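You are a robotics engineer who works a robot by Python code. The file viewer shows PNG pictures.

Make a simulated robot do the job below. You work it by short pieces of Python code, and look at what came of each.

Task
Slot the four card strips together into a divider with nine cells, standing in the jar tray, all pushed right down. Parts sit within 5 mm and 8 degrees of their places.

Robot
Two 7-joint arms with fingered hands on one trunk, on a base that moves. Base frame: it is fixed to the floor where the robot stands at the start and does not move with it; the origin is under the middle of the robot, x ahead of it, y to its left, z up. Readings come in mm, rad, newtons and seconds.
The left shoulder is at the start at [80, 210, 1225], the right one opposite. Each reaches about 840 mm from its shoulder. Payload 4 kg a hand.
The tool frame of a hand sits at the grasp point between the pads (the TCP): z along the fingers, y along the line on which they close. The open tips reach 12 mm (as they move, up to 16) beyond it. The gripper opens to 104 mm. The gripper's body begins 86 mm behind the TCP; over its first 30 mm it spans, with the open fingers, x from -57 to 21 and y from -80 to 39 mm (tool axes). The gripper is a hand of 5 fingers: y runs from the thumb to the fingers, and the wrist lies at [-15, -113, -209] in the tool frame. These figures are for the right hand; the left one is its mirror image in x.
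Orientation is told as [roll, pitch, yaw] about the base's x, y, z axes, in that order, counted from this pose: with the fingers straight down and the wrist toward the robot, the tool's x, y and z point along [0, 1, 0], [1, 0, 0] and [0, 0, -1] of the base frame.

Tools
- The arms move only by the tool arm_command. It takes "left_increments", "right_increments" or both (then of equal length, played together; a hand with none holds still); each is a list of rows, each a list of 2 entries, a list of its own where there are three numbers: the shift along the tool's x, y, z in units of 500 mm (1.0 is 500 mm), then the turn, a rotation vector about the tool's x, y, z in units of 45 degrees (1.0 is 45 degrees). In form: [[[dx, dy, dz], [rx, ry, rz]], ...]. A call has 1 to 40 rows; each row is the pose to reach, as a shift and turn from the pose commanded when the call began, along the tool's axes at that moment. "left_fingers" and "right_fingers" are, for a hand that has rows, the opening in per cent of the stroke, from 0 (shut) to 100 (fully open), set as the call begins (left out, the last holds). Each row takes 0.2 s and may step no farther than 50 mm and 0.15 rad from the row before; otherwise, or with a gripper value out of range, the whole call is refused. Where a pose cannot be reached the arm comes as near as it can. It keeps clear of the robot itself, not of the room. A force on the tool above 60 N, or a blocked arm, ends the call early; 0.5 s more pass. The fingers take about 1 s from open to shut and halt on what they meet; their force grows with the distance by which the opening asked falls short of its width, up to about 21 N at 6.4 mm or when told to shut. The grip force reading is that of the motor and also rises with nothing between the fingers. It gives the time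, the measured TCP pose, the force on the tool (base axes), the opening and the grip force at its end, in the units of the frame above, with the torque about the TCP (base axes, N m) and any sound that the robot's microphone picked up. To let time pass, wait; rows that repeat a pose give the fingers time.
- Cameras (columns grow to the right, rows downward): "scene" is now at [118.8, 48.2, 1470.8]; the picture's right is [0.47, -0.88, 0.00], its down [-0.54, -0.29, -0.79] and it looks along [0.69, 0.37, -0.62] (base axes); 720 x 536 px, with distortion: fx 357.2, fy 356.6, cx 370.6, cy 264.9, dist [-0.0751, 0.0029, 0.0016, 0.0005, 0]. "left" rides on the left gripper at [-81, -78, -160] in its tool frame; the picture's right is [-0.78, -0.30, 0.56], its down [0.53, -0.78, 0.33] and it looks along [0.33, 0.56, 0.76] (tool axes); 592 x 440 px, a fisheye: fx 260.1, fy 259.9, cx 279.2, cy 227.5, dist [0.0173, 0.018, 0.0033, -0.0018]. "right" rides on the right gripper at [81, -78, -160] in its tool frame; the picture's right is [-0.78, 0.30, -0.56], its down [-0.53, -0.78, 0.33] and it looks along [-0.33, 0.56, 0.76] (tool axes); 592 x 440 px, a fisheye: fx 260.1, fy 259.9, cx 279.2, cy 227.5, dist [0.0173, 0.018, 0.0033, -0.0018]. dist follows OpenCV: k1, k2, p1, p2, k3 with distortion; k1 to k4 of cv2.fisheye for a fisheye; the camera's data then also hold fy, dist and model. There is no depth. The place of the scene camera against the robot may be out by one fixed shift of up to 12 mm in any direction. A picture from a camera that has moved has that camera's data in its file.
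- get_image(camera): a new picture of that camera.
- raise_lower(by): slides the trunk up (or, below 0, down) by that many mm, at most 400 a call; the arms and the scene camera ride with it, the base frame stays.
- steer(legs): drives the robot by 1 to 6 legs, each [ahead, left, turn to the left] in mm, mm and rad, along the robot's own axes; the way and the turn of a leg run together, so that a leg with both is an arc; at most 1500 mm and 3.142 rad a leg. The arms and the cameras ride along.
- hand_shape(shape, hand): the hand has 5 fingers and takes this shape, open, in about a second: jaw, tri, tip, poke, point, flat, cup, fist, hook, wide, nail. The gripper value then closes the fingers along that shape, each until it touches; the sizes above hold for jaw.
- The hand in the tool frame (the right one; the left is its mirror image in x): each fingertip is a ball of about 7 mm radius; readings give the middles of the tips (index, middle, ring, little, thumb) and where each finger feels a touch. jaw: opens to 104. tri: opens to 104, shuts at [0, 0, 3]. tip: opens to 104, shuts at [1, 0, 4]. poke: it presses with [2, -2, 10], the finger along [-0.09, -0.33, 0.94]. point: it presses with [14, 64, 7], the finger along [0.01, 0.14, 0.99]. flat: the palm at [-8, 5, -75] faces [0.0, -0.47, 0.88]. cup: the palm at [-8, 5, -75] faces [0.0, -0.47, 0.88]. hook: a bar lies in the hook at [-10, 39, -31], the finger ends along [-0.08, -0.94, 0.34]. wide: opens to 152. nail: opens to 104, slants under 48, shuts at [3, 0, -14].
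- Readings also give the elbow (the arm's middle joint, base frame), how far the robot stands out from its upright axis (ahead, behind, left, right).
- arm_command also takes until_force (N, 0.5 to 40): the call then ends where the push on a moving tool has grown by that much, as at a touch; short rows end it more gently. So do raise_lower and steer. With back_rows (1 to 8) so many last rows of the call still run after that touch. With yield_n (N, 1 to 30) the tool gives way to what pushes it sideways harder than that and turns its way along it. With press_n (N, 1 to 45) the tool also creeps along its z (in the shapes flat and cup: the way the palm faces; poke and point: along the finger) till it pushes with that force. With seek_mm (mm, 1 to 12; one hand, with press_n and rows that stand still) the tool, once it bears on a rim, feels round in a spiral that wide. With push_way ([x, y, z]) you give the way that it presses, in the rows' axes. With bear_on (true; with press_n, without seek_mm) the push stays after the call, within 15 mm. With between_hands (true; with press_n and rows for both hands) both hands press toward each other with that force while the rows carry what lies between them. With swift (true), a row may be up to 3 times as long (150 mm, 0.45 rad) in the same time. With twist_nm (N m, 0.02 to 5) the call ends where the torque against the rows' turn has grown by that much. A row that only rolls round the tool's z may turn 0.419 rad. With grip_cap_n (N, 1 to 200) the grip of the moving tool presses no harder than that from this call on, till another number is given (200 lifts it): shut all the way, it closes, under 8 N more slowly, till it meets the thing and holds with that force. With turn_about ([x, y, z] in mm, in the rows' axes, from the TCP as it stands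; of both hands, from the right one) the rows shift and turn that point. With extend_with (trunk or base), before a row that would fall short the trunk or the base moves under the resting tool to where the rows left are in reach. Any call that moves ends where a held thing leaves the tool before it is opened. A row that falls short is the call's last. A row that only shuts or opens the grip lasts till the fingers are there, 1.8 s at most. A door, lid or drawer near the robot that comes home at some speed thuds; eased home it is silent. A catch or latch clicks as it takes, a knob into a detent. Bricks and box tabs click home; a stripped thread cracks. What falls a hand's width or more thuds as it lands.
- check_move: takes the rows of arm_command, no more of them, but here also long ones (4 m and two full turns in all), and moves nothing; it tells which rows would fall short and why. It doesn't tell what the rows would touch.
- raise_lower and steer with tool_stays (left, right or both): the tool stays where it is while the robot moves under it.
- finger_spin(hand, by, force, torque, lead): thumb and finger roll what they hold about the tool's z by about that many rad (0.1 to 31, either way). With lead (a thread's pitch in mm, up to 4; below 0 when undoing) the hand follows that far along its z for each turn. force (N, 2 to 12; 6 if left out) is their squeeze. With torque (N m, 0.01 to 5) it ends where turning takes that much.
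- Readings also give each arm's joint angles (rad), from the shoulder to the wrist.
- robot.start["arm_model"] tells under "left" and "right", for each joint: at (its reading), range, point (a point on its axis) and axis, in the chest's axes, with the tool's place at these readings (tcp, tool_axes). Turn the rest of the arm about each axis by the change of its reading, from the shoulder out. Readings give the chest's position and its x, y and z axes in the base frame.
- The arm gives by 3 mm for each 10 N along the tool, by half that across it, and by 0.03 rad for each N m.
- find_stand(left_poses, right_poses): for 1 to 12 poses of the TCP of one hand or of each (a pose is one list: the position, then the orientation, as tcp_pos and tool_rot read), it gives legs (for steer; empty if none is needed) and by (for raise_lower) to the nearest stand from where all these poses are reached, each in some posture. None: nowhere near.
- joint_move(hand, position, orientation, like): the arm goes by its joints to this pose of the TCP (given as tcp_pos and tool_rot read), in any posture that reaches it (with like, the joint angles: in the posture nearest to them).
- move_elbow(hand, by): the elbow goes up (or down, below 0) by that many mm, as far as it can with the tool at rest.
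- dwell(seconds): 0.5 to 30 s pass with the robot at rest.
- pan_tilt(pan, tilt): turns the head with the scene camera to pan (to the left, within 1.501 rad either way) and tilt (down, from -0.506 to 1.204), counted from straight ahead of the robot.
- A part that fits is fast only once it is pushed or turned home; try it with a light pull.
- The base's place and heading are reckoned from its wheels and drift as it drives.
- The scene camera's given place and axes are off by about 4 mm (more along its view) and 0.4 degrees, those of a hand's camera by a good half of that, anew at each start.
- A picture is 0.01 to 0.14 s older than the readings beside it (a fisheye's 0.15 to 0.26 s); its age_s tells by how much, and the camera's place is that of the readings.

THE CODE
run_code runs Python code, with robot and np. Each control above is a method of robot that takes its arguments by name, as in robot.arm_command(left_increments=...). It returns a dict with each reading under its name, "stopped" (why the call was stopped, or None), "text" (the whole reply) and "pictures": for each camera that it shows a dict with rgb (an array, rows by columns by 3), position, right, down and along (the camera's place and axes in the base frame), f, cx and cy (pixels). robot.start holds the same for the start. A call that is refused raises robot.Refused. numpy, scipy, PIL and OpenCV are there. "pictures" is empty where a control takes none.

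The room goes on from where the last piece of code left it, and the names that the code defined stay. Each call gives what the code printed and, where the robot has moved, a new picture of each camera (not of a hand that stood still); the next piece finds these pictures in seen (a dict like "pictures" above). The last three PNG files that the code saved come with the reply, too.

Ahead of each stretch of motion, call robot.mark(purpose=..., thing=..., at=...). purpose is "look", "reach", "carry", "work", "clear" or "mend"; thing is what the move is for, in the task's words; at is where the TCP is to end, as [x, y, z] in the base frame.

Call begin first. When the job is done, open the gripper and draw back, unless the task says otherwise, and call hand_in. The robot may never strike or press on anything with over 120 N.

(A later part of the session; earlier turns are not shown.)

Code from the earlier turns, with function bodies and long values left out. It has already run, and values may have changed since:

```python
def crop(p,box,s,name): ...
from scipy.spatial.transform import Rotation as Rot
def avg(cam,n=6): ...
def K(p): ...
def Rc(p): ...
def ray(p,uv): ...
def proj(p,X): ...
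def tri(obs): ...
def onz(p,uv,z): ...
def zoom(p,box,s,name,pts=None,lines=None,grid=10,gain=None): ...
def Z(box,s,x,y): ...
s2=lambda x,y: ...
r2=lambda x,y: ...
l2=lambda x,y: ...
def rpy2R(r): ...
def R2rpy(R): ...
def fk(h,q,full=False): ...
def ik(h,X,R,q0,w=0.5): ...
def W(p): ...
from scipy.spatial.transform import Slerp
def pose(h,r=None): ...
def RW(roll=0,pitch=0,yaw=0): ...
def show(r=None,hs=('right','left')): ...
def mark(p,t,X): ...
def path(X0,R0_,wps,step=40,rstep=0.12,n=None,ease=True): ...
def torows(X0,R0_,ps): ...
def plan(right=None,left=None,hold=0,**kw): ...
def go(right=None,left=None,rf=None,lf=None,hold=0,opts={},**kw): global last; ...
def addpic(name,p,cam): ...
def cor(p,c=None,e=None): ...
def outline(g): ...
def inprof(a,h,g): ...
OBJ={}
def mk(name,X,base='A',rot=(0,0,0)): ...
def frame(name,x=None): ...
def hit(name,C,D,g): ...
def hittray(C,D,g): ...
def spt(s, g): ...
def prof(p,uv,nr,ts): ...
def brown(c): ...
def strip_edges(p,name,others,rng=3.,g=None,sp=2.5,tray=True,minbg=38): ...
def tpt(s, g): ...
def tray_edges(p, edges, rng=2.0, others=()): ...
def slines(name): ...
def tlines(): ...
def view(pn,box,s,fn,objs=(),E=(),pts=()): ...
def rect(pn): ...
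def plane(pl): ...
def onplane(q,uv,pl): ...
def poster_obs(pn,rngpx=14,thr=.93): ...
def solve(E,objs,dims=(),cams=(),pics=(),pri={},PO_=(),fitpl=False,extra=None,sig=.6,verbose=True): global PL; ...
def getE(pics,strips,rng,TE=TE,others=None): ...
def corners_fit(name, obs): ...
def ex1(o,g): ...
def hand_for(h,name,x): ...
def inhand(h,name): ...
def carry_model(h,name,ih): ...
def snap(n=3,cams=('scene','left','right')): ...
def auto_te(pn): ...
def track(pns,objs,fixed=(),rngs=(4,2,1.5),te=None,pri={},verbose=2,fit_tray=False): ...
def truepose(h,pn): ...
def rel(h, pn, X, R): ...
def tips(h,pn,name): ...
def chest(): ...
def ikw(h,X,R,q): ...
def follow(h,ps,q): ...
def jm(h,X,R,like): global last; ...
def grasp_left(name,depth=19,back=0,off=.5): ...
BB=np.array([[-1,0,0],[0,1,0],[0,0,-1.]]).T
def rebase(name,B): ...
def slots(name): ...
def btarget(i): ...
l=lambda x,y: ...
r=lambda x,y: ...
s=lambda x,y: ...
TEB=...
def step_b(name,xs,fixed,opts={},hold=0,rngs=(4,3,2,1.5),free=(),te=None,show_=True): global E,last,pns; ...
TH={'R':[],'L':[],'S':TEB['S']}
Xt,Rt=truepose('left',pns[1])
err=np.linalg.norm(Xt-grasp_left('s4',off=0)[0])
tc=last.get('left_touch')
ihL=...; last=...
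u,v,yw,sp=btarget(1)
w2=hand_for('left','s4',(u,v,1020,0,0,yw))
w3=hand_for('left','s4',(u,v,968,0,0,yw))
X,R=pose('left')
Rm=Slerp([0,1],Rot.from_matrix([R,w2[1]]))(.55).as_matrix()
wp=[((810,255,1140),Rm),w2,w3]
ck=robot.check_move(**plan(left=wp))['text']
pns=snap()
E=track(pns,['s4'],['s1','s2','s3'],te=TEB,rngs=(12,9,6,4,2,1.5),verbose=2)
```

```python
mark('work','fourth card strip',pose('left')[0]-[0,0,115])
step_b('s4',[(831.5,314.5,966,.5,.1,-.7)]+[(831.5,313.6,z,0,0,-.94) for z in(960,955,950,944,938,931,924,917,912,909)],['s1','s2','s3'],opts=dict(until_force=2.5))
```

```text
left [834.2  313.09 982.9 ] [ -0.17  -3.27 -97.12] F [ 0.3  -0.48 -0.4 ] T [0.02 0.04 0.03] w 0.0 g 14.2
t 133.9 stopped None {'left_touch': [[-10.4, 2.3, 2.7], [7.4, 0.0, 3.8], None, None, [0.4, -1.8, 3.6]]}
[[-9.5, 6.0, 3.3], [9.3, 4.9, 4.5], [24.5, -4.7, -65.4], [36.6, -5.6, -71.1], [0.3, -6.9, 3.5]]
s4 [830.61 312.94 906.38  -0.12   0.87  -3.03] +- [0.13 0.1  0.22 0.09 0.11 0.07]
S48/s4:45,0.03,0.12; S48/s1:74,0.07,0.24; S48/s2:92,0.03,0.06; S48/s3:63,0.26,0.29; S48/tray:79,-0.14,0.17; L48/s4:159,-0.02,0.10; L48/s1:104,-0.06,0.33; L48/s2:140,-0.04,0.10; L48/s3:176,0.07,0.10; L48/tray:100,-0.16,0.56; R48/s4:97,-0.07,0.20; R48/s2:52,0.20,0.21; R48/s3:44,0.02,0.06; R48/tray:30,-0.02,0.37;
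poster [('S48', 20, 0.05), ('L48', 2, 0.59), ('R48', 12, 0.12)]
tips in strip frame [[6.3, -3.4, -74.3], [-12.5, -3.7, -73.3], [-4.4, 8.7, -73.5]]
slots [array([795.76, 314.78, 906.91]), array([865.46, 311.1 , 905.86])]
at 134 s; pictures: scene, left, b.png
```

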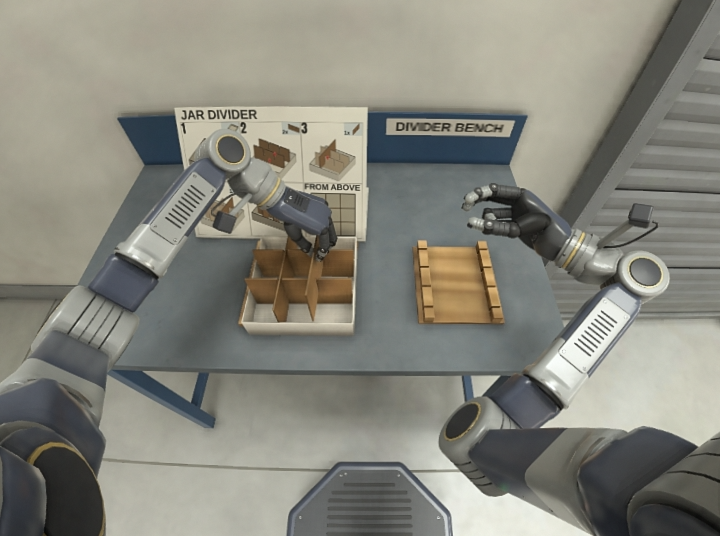

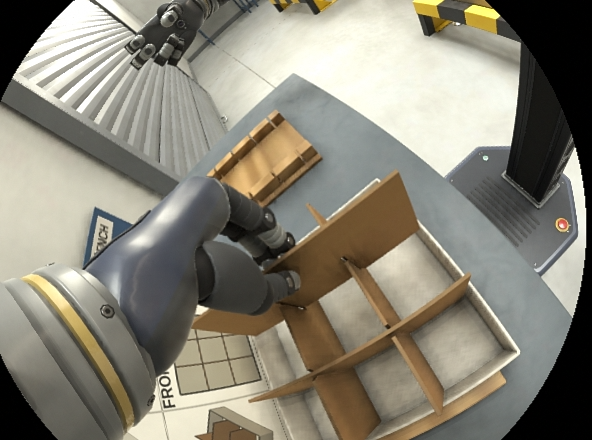

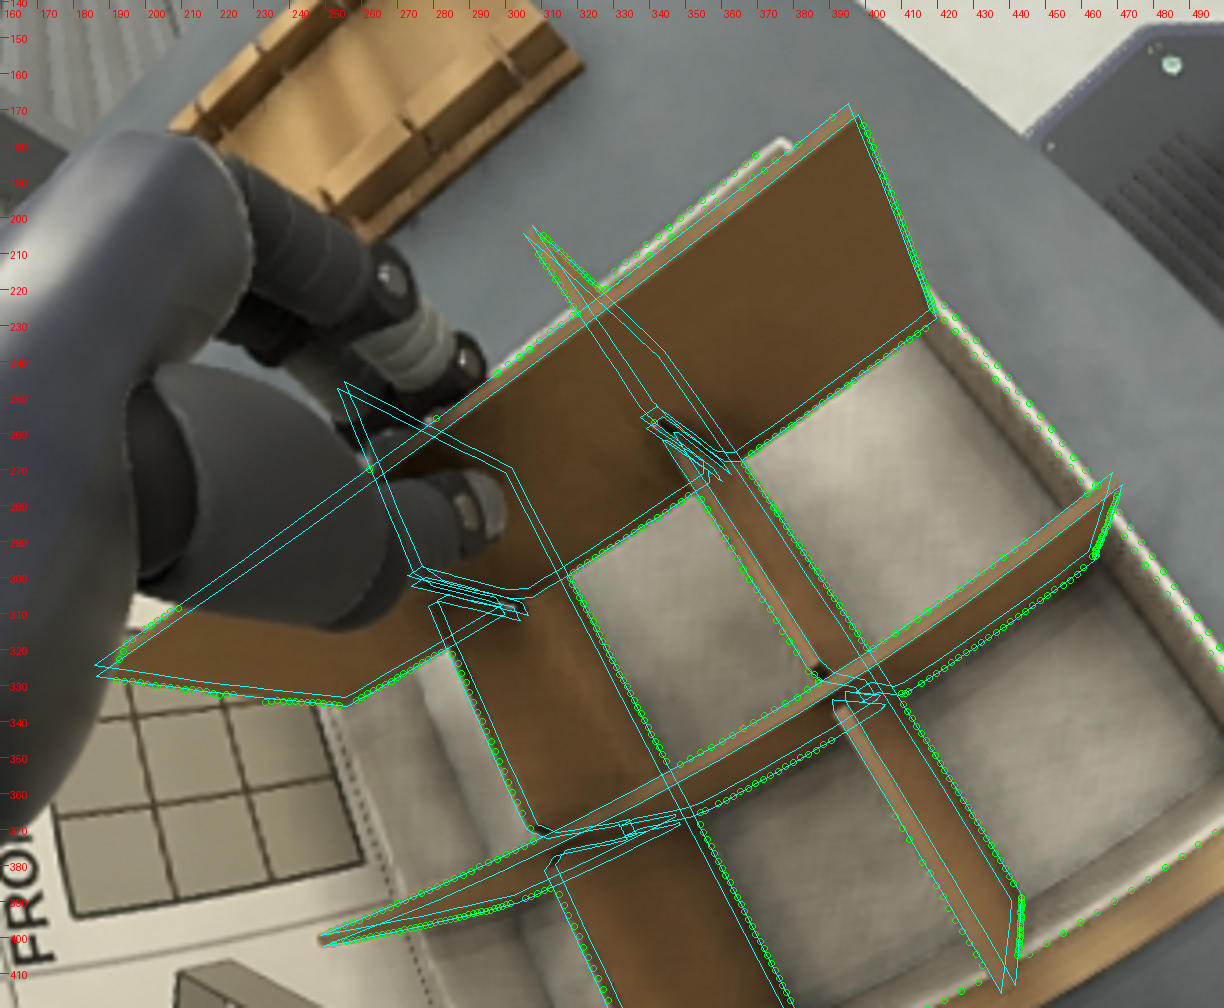

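```python
step_b('s4',[(831.1,313.4,906.4,0,.2,-1.5)]+[(831.3,313.6,z,0,0,-.94) for z in(905.5,903,900,896,890,883,876,869,863,859,856.5,855,853.8)],['s1','s2','s3'],opts=dict(until_force=5))
```

```text
left [833.92 314.08 931.3 ] [  0.69  -3.15 -95.35] F [-0.54  0.33  1.6 ] T [ 0.01 -0.01  0.  ] w 0.0 g 14.4
t 137.2 stopped None {'left_touch': [[-10.0, 2.3, 3.0], [7.8, 0.7, 3.7], None, None, [-0.7, -1.8, 3.2]]}
[[-9.5, 6.0, 3.3], [9.3, 4.9, 4.5], [24.5, -4.7, -65.4], [36.6, -5.6, -71.1], [0.3, -6.9, 3.5]]
s4 [831.79 313.98 855.94   0.08  -0.21  -1.1 ] +- [0.15 0.13 0.24 0.11 0.14 0.08]
S49/s4:38,0.18,0.18; S49/s1:64,-0.02,0.10; S49/s2:93,0.06,0.12; S49/s3:43,0.13,0.15; S49/tray:74,-0.15,0.16; L49/s4:118,-0.00,0.08; L49/s1:68,-0.21,0.23; L49/s2:141,-0.10,0.15; L49/s3:158,0.12,0.16; L49/tray:108,-0.01,0.51; R49/s4:38,0.03,0.12; R49/s2:24,0.09,0.14; R49/s3:71,0.04,0.07; R49/tray:2,-0.08,0.31;
poster [('S49', 27, 0.06), ('L49', 1, 1.05), ('R49', 13, 0.13)]
tips in strip frame [[6.7, -3.0, -73.3], [-12.2, -3.3, -72.2], [-4.1, 9.1, -72.5]]
slots [array([796.9 , 314.66, 855.82]), array([866.68, 313.31, 856.07])]
at 137 s; pictures: scene, left, b.png
```

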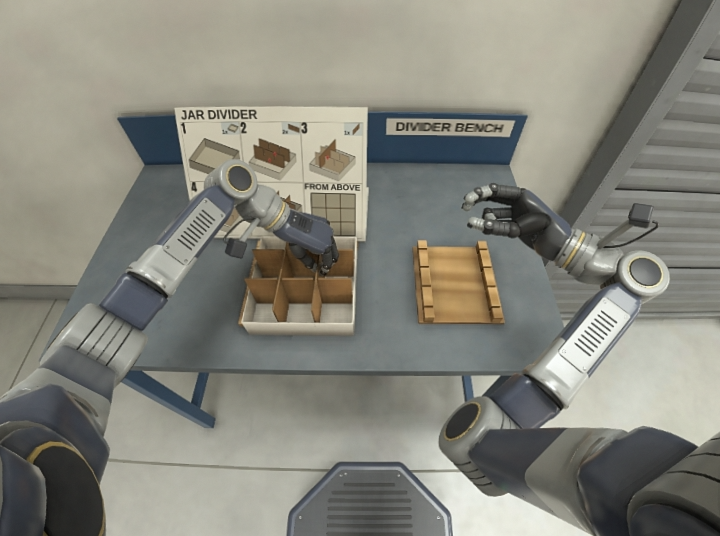

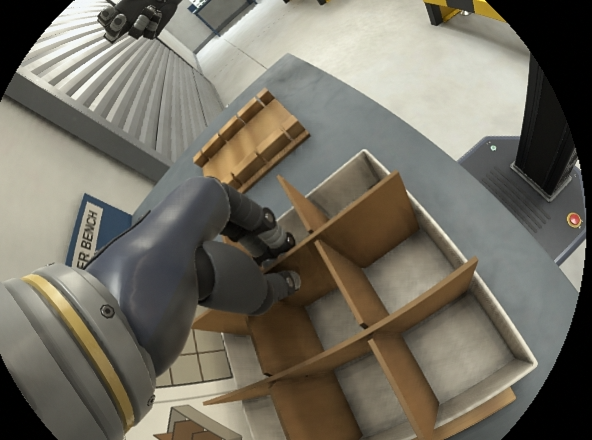

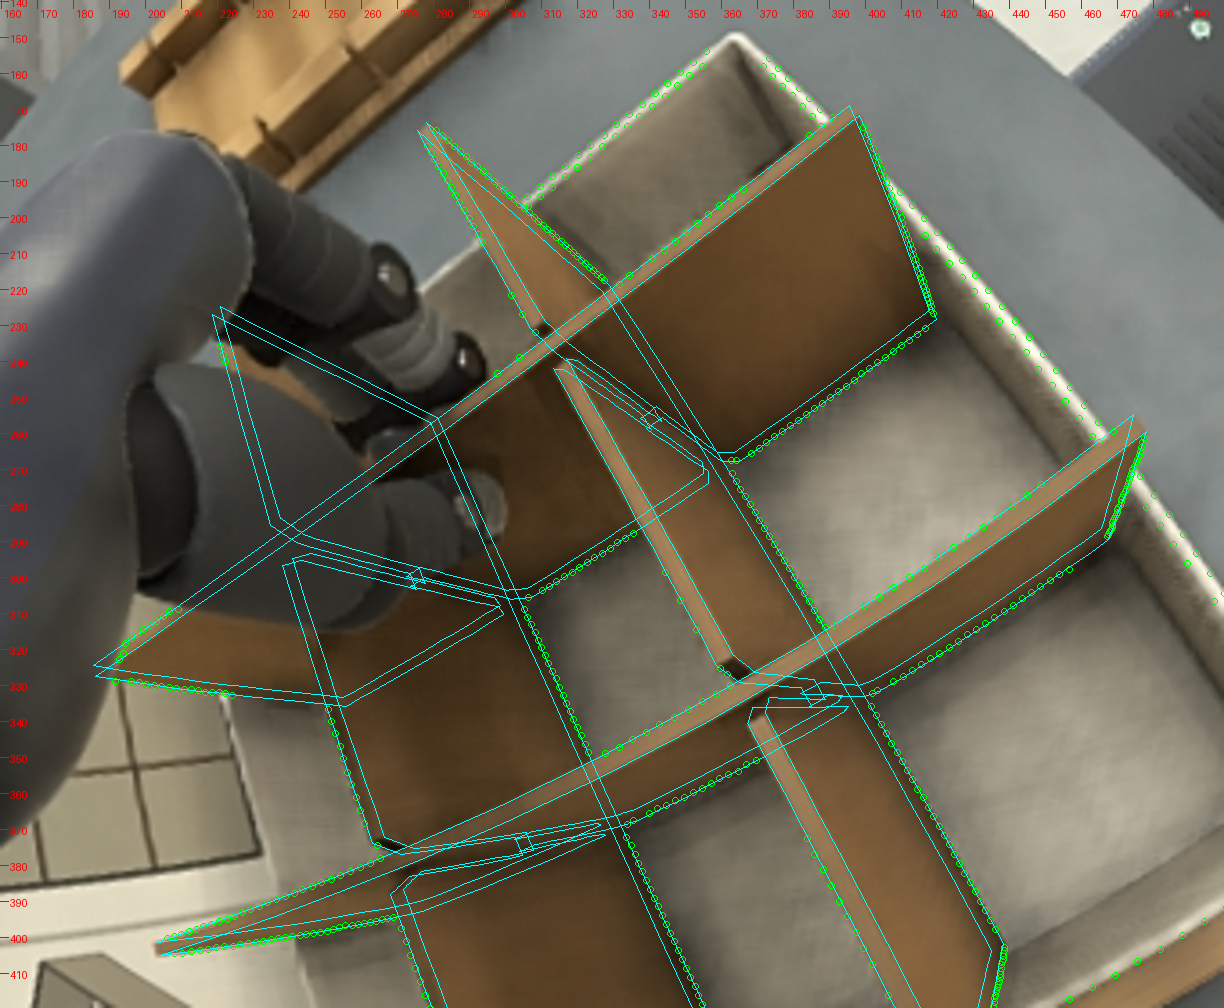

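```python
X,R=pose('left')
last=robot.arm_command(left_increments=torows(X,R,[(X+[0,0,-.7],R),(X+[0,0,-1.4],R)])); show(last,['left'])
pns=snap(); E=track(pns,['s4'],['s1','s2','s3'],te=TEB,rngs=(2,1.5),verbose=1)
if last['left_wrist_force'][2]>2.5 and abs(OBJ['s4']['x'][2]-855.4)<1:
    X,R=pose('left'); end=np.array([800,400,1110.]); mark('clear','fourth card strip',end)
    ps=[(X,R),(X+[0,0,1],R),(X+[0,0,8],R),(X+[0,0,28],R)]+path(X+[0,0,28],R,[(X+[0,0,65],R),(end,R)],step=35,ease=False)+[(end,R)]
    last=robot.arm_command(left_increments=torows(X,R,ps),left_fingers=30); show(last)
    pns=snap(5)
    E=track(pns,['s1','s2','s3','s4'],[],te=TEB,rngs=(3,2,1.5),verbose=1,fit_tray=True)
    view(pns[0],(230,215,370,345),8,'a.png')
    view(pns[1],(230,170,480,420),4.5,'b.png')
    view(pns[2],(230,300,380,420),7,'c.png')
```

```text
left [833.94 314.18 930.9 ] [  0.8   -3.27 -95.29] F [-0.03  0.73  6.6 ] T [ 0.01 -0.02 -0.06] w 0.0 g 14.0
t 137.8 stopped None {'left_touch': [[-8.3, 2.3, 3.1], [7.5, -1.1, 3.9], None, None, [0.4, -2.1, 3.3]]}
s4 [831.79 313.54 855.75   0.13  -0.17  -1.15] +- [0.15 0.13 0.24 0.11 0.14 0.08]
S50/s4:38,0.17,0.17; S50/s1:65,0.04,0.17; S50/s2:95,0.05,0.08; S50/s3:43,0.22,0.22; S50/tray:74,-0.13,0.15; L50/s4:112,0.02,0.09; L50/s1:67,-0.12,0.15; L50/s2:145,-0.12,0.16; L50/s3:154,0.09,0.12; L50/tray:105,-0.02,0.51; R50/s4:39,0.03,0.13; R50/s2:23,0.05,0.10; R50/s3:69,0.07,0.11; R50/tray:2,-0.13,0.38;
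poster [('S50', 27, 0.06), ('L50', 1, 0.98), ('R50', 13, 0.1)]
right [ 791.12   58.27 1140.6 ] [89.67  0.11  0.34] F [-0.41 -0.01  0.1 ] T [-0.01 -0.01 -0.01] w 25.7 g 0.0
left [ 801.28  398.56 1110.  ] [  0.8   -3.27 -95.29] F [-0.14 -0.17  0.6 ] T [ 0.    0.01 -0.01] w 30.1 g 0.1
t 142.2 stopped None {}
s1 [866.72 348.06 950.6    0.17  -0.3    0.02] +- [0.53 0.29 0.82 0.43 0.18 0.24]
s2 [796.71 348.74 951.49   0.33  -0.23   0.44] +- [0.3  0.32 0.61 0.32 0.14 0.1 ]
s3 [831.14 383.32 854.59  -0.15   0.18  -1.2 ] +- [0.36 0.27 0.34 0.13 0.19 0.08]
s4 [831.81 313.87 854.83  -0.26   0.16   0.07] +- [0.46 0.28 0.38 0.16 0.25 0.1 ]
tray [831.62 349.57 904.42  -0.     0.    -0.21] +- [0.27 0.24 0.01 0.01 0.01 0.09]
S51/s1:71,-0.04,0.13; S51/s2:88,0.01,0.10; S51/s3:91,0.05,0.13; S51/s4:89,0.13,0.17; S51/tray:74,-0.10,0.15; L51/s1:89,-0.02,0.06; L51/s2:114,0.02,0.08; L51/s3:154,0.01,0.10; L51/s4:93,0.10,0.13; L51/tray:179,-0.00,0.16; R51/s2:21,0.07,0.09; R51/s3:78,-0.07,0.15; R51/s4:38,0.04,0.07; R51/tray:1,-0.86,0.86;
poster [('S51', 24, 0.07), ('L51', 8, 0.12), ('R51', 14, 0.15)]
at 142 s; pictures: scene, left, a.png, b.png, c.png
```

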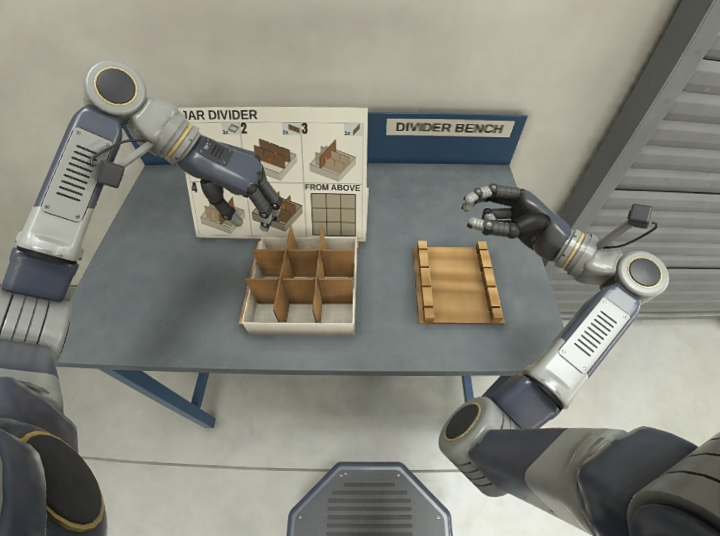

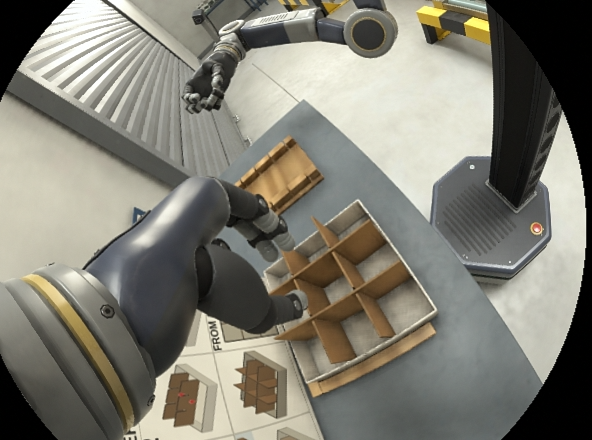

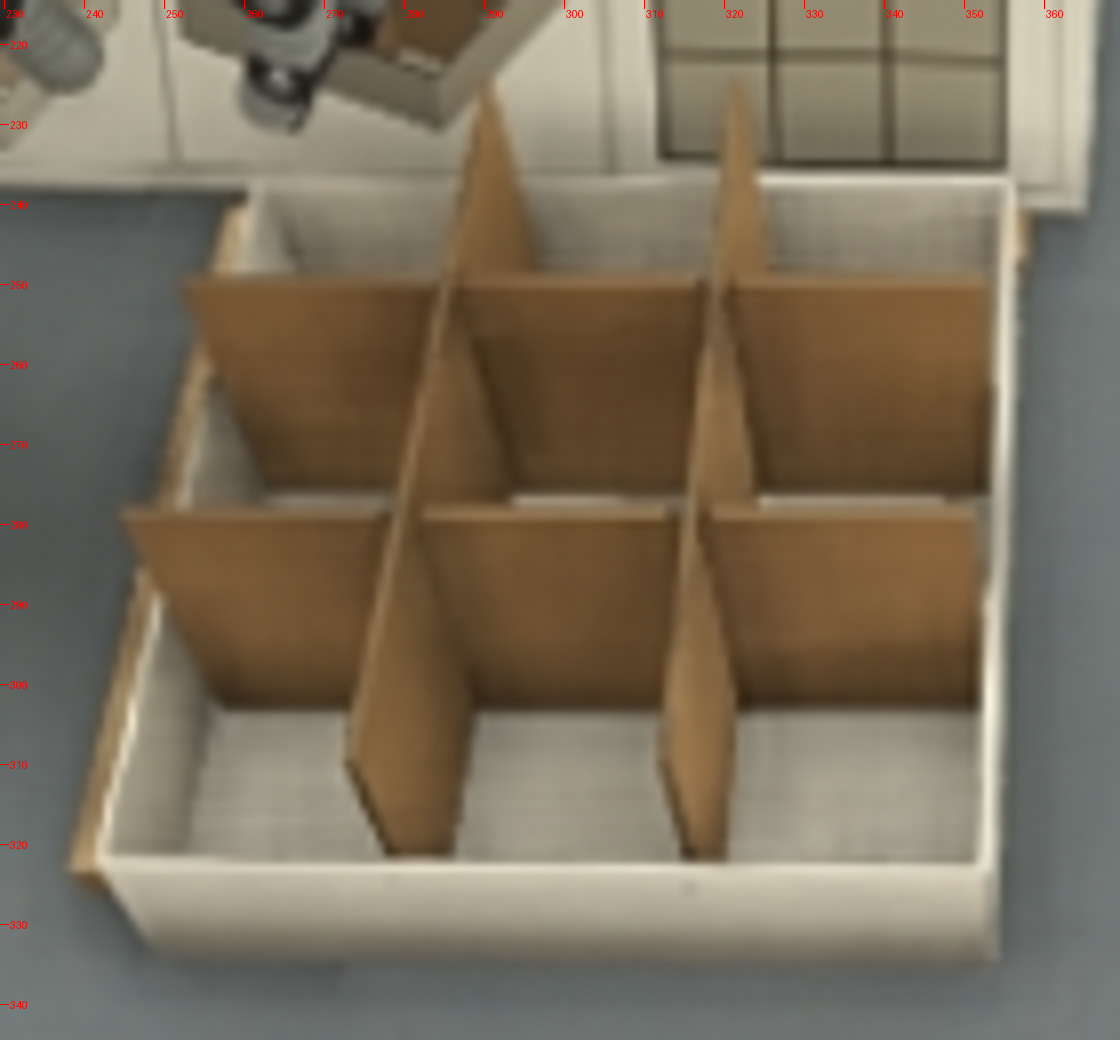

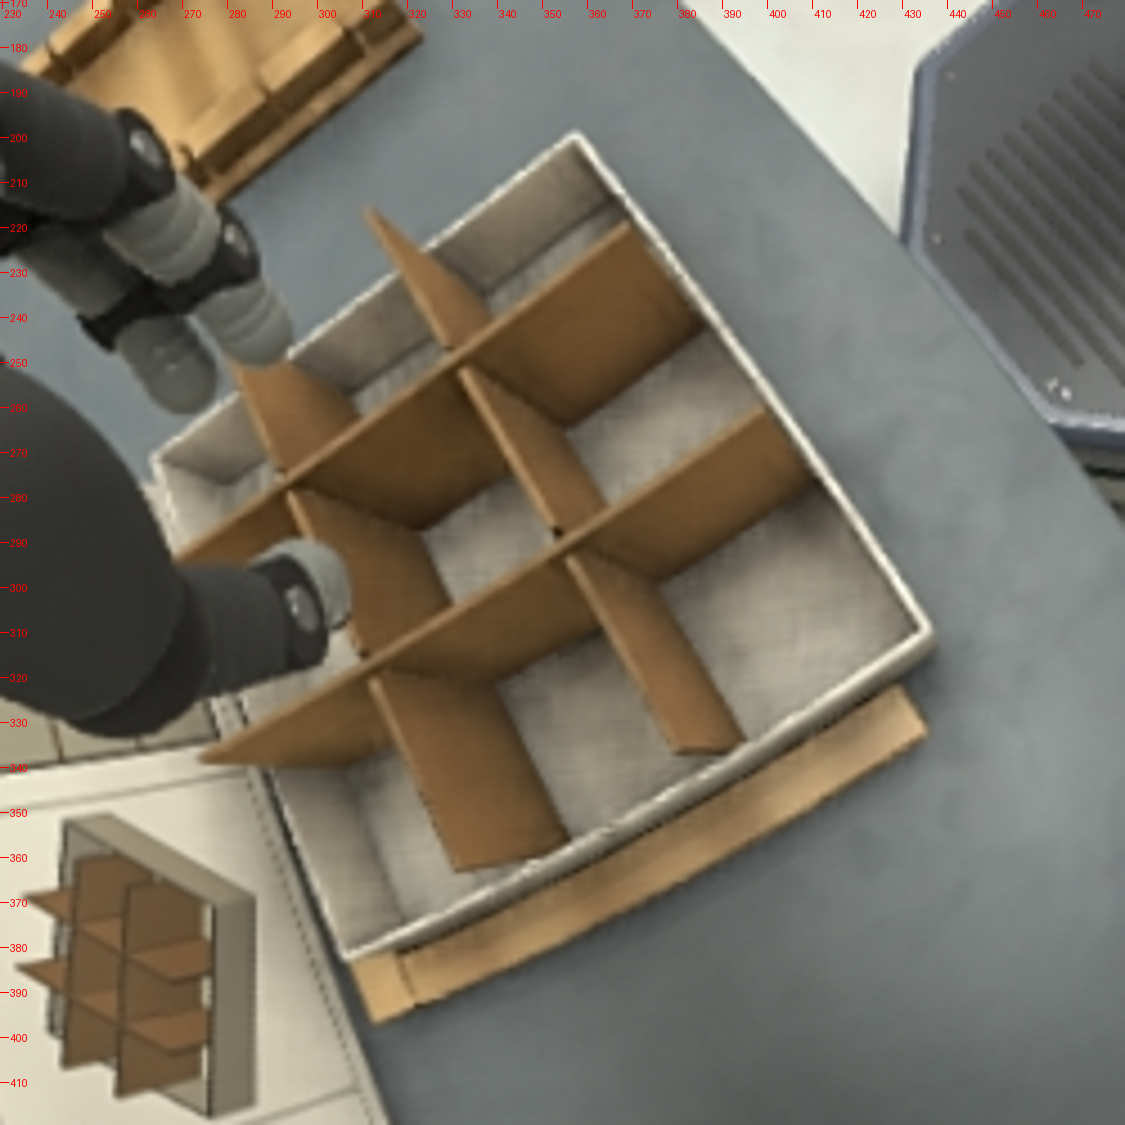

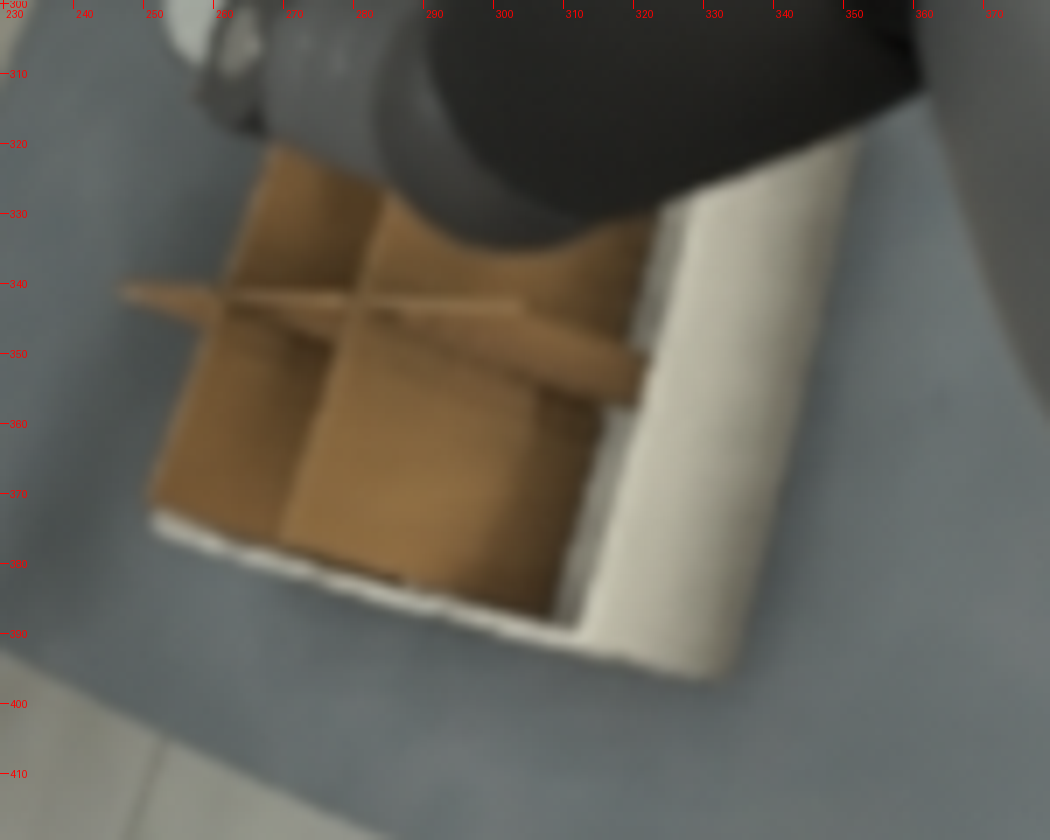

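Request:
hand_in()

```text
Handed in.
```

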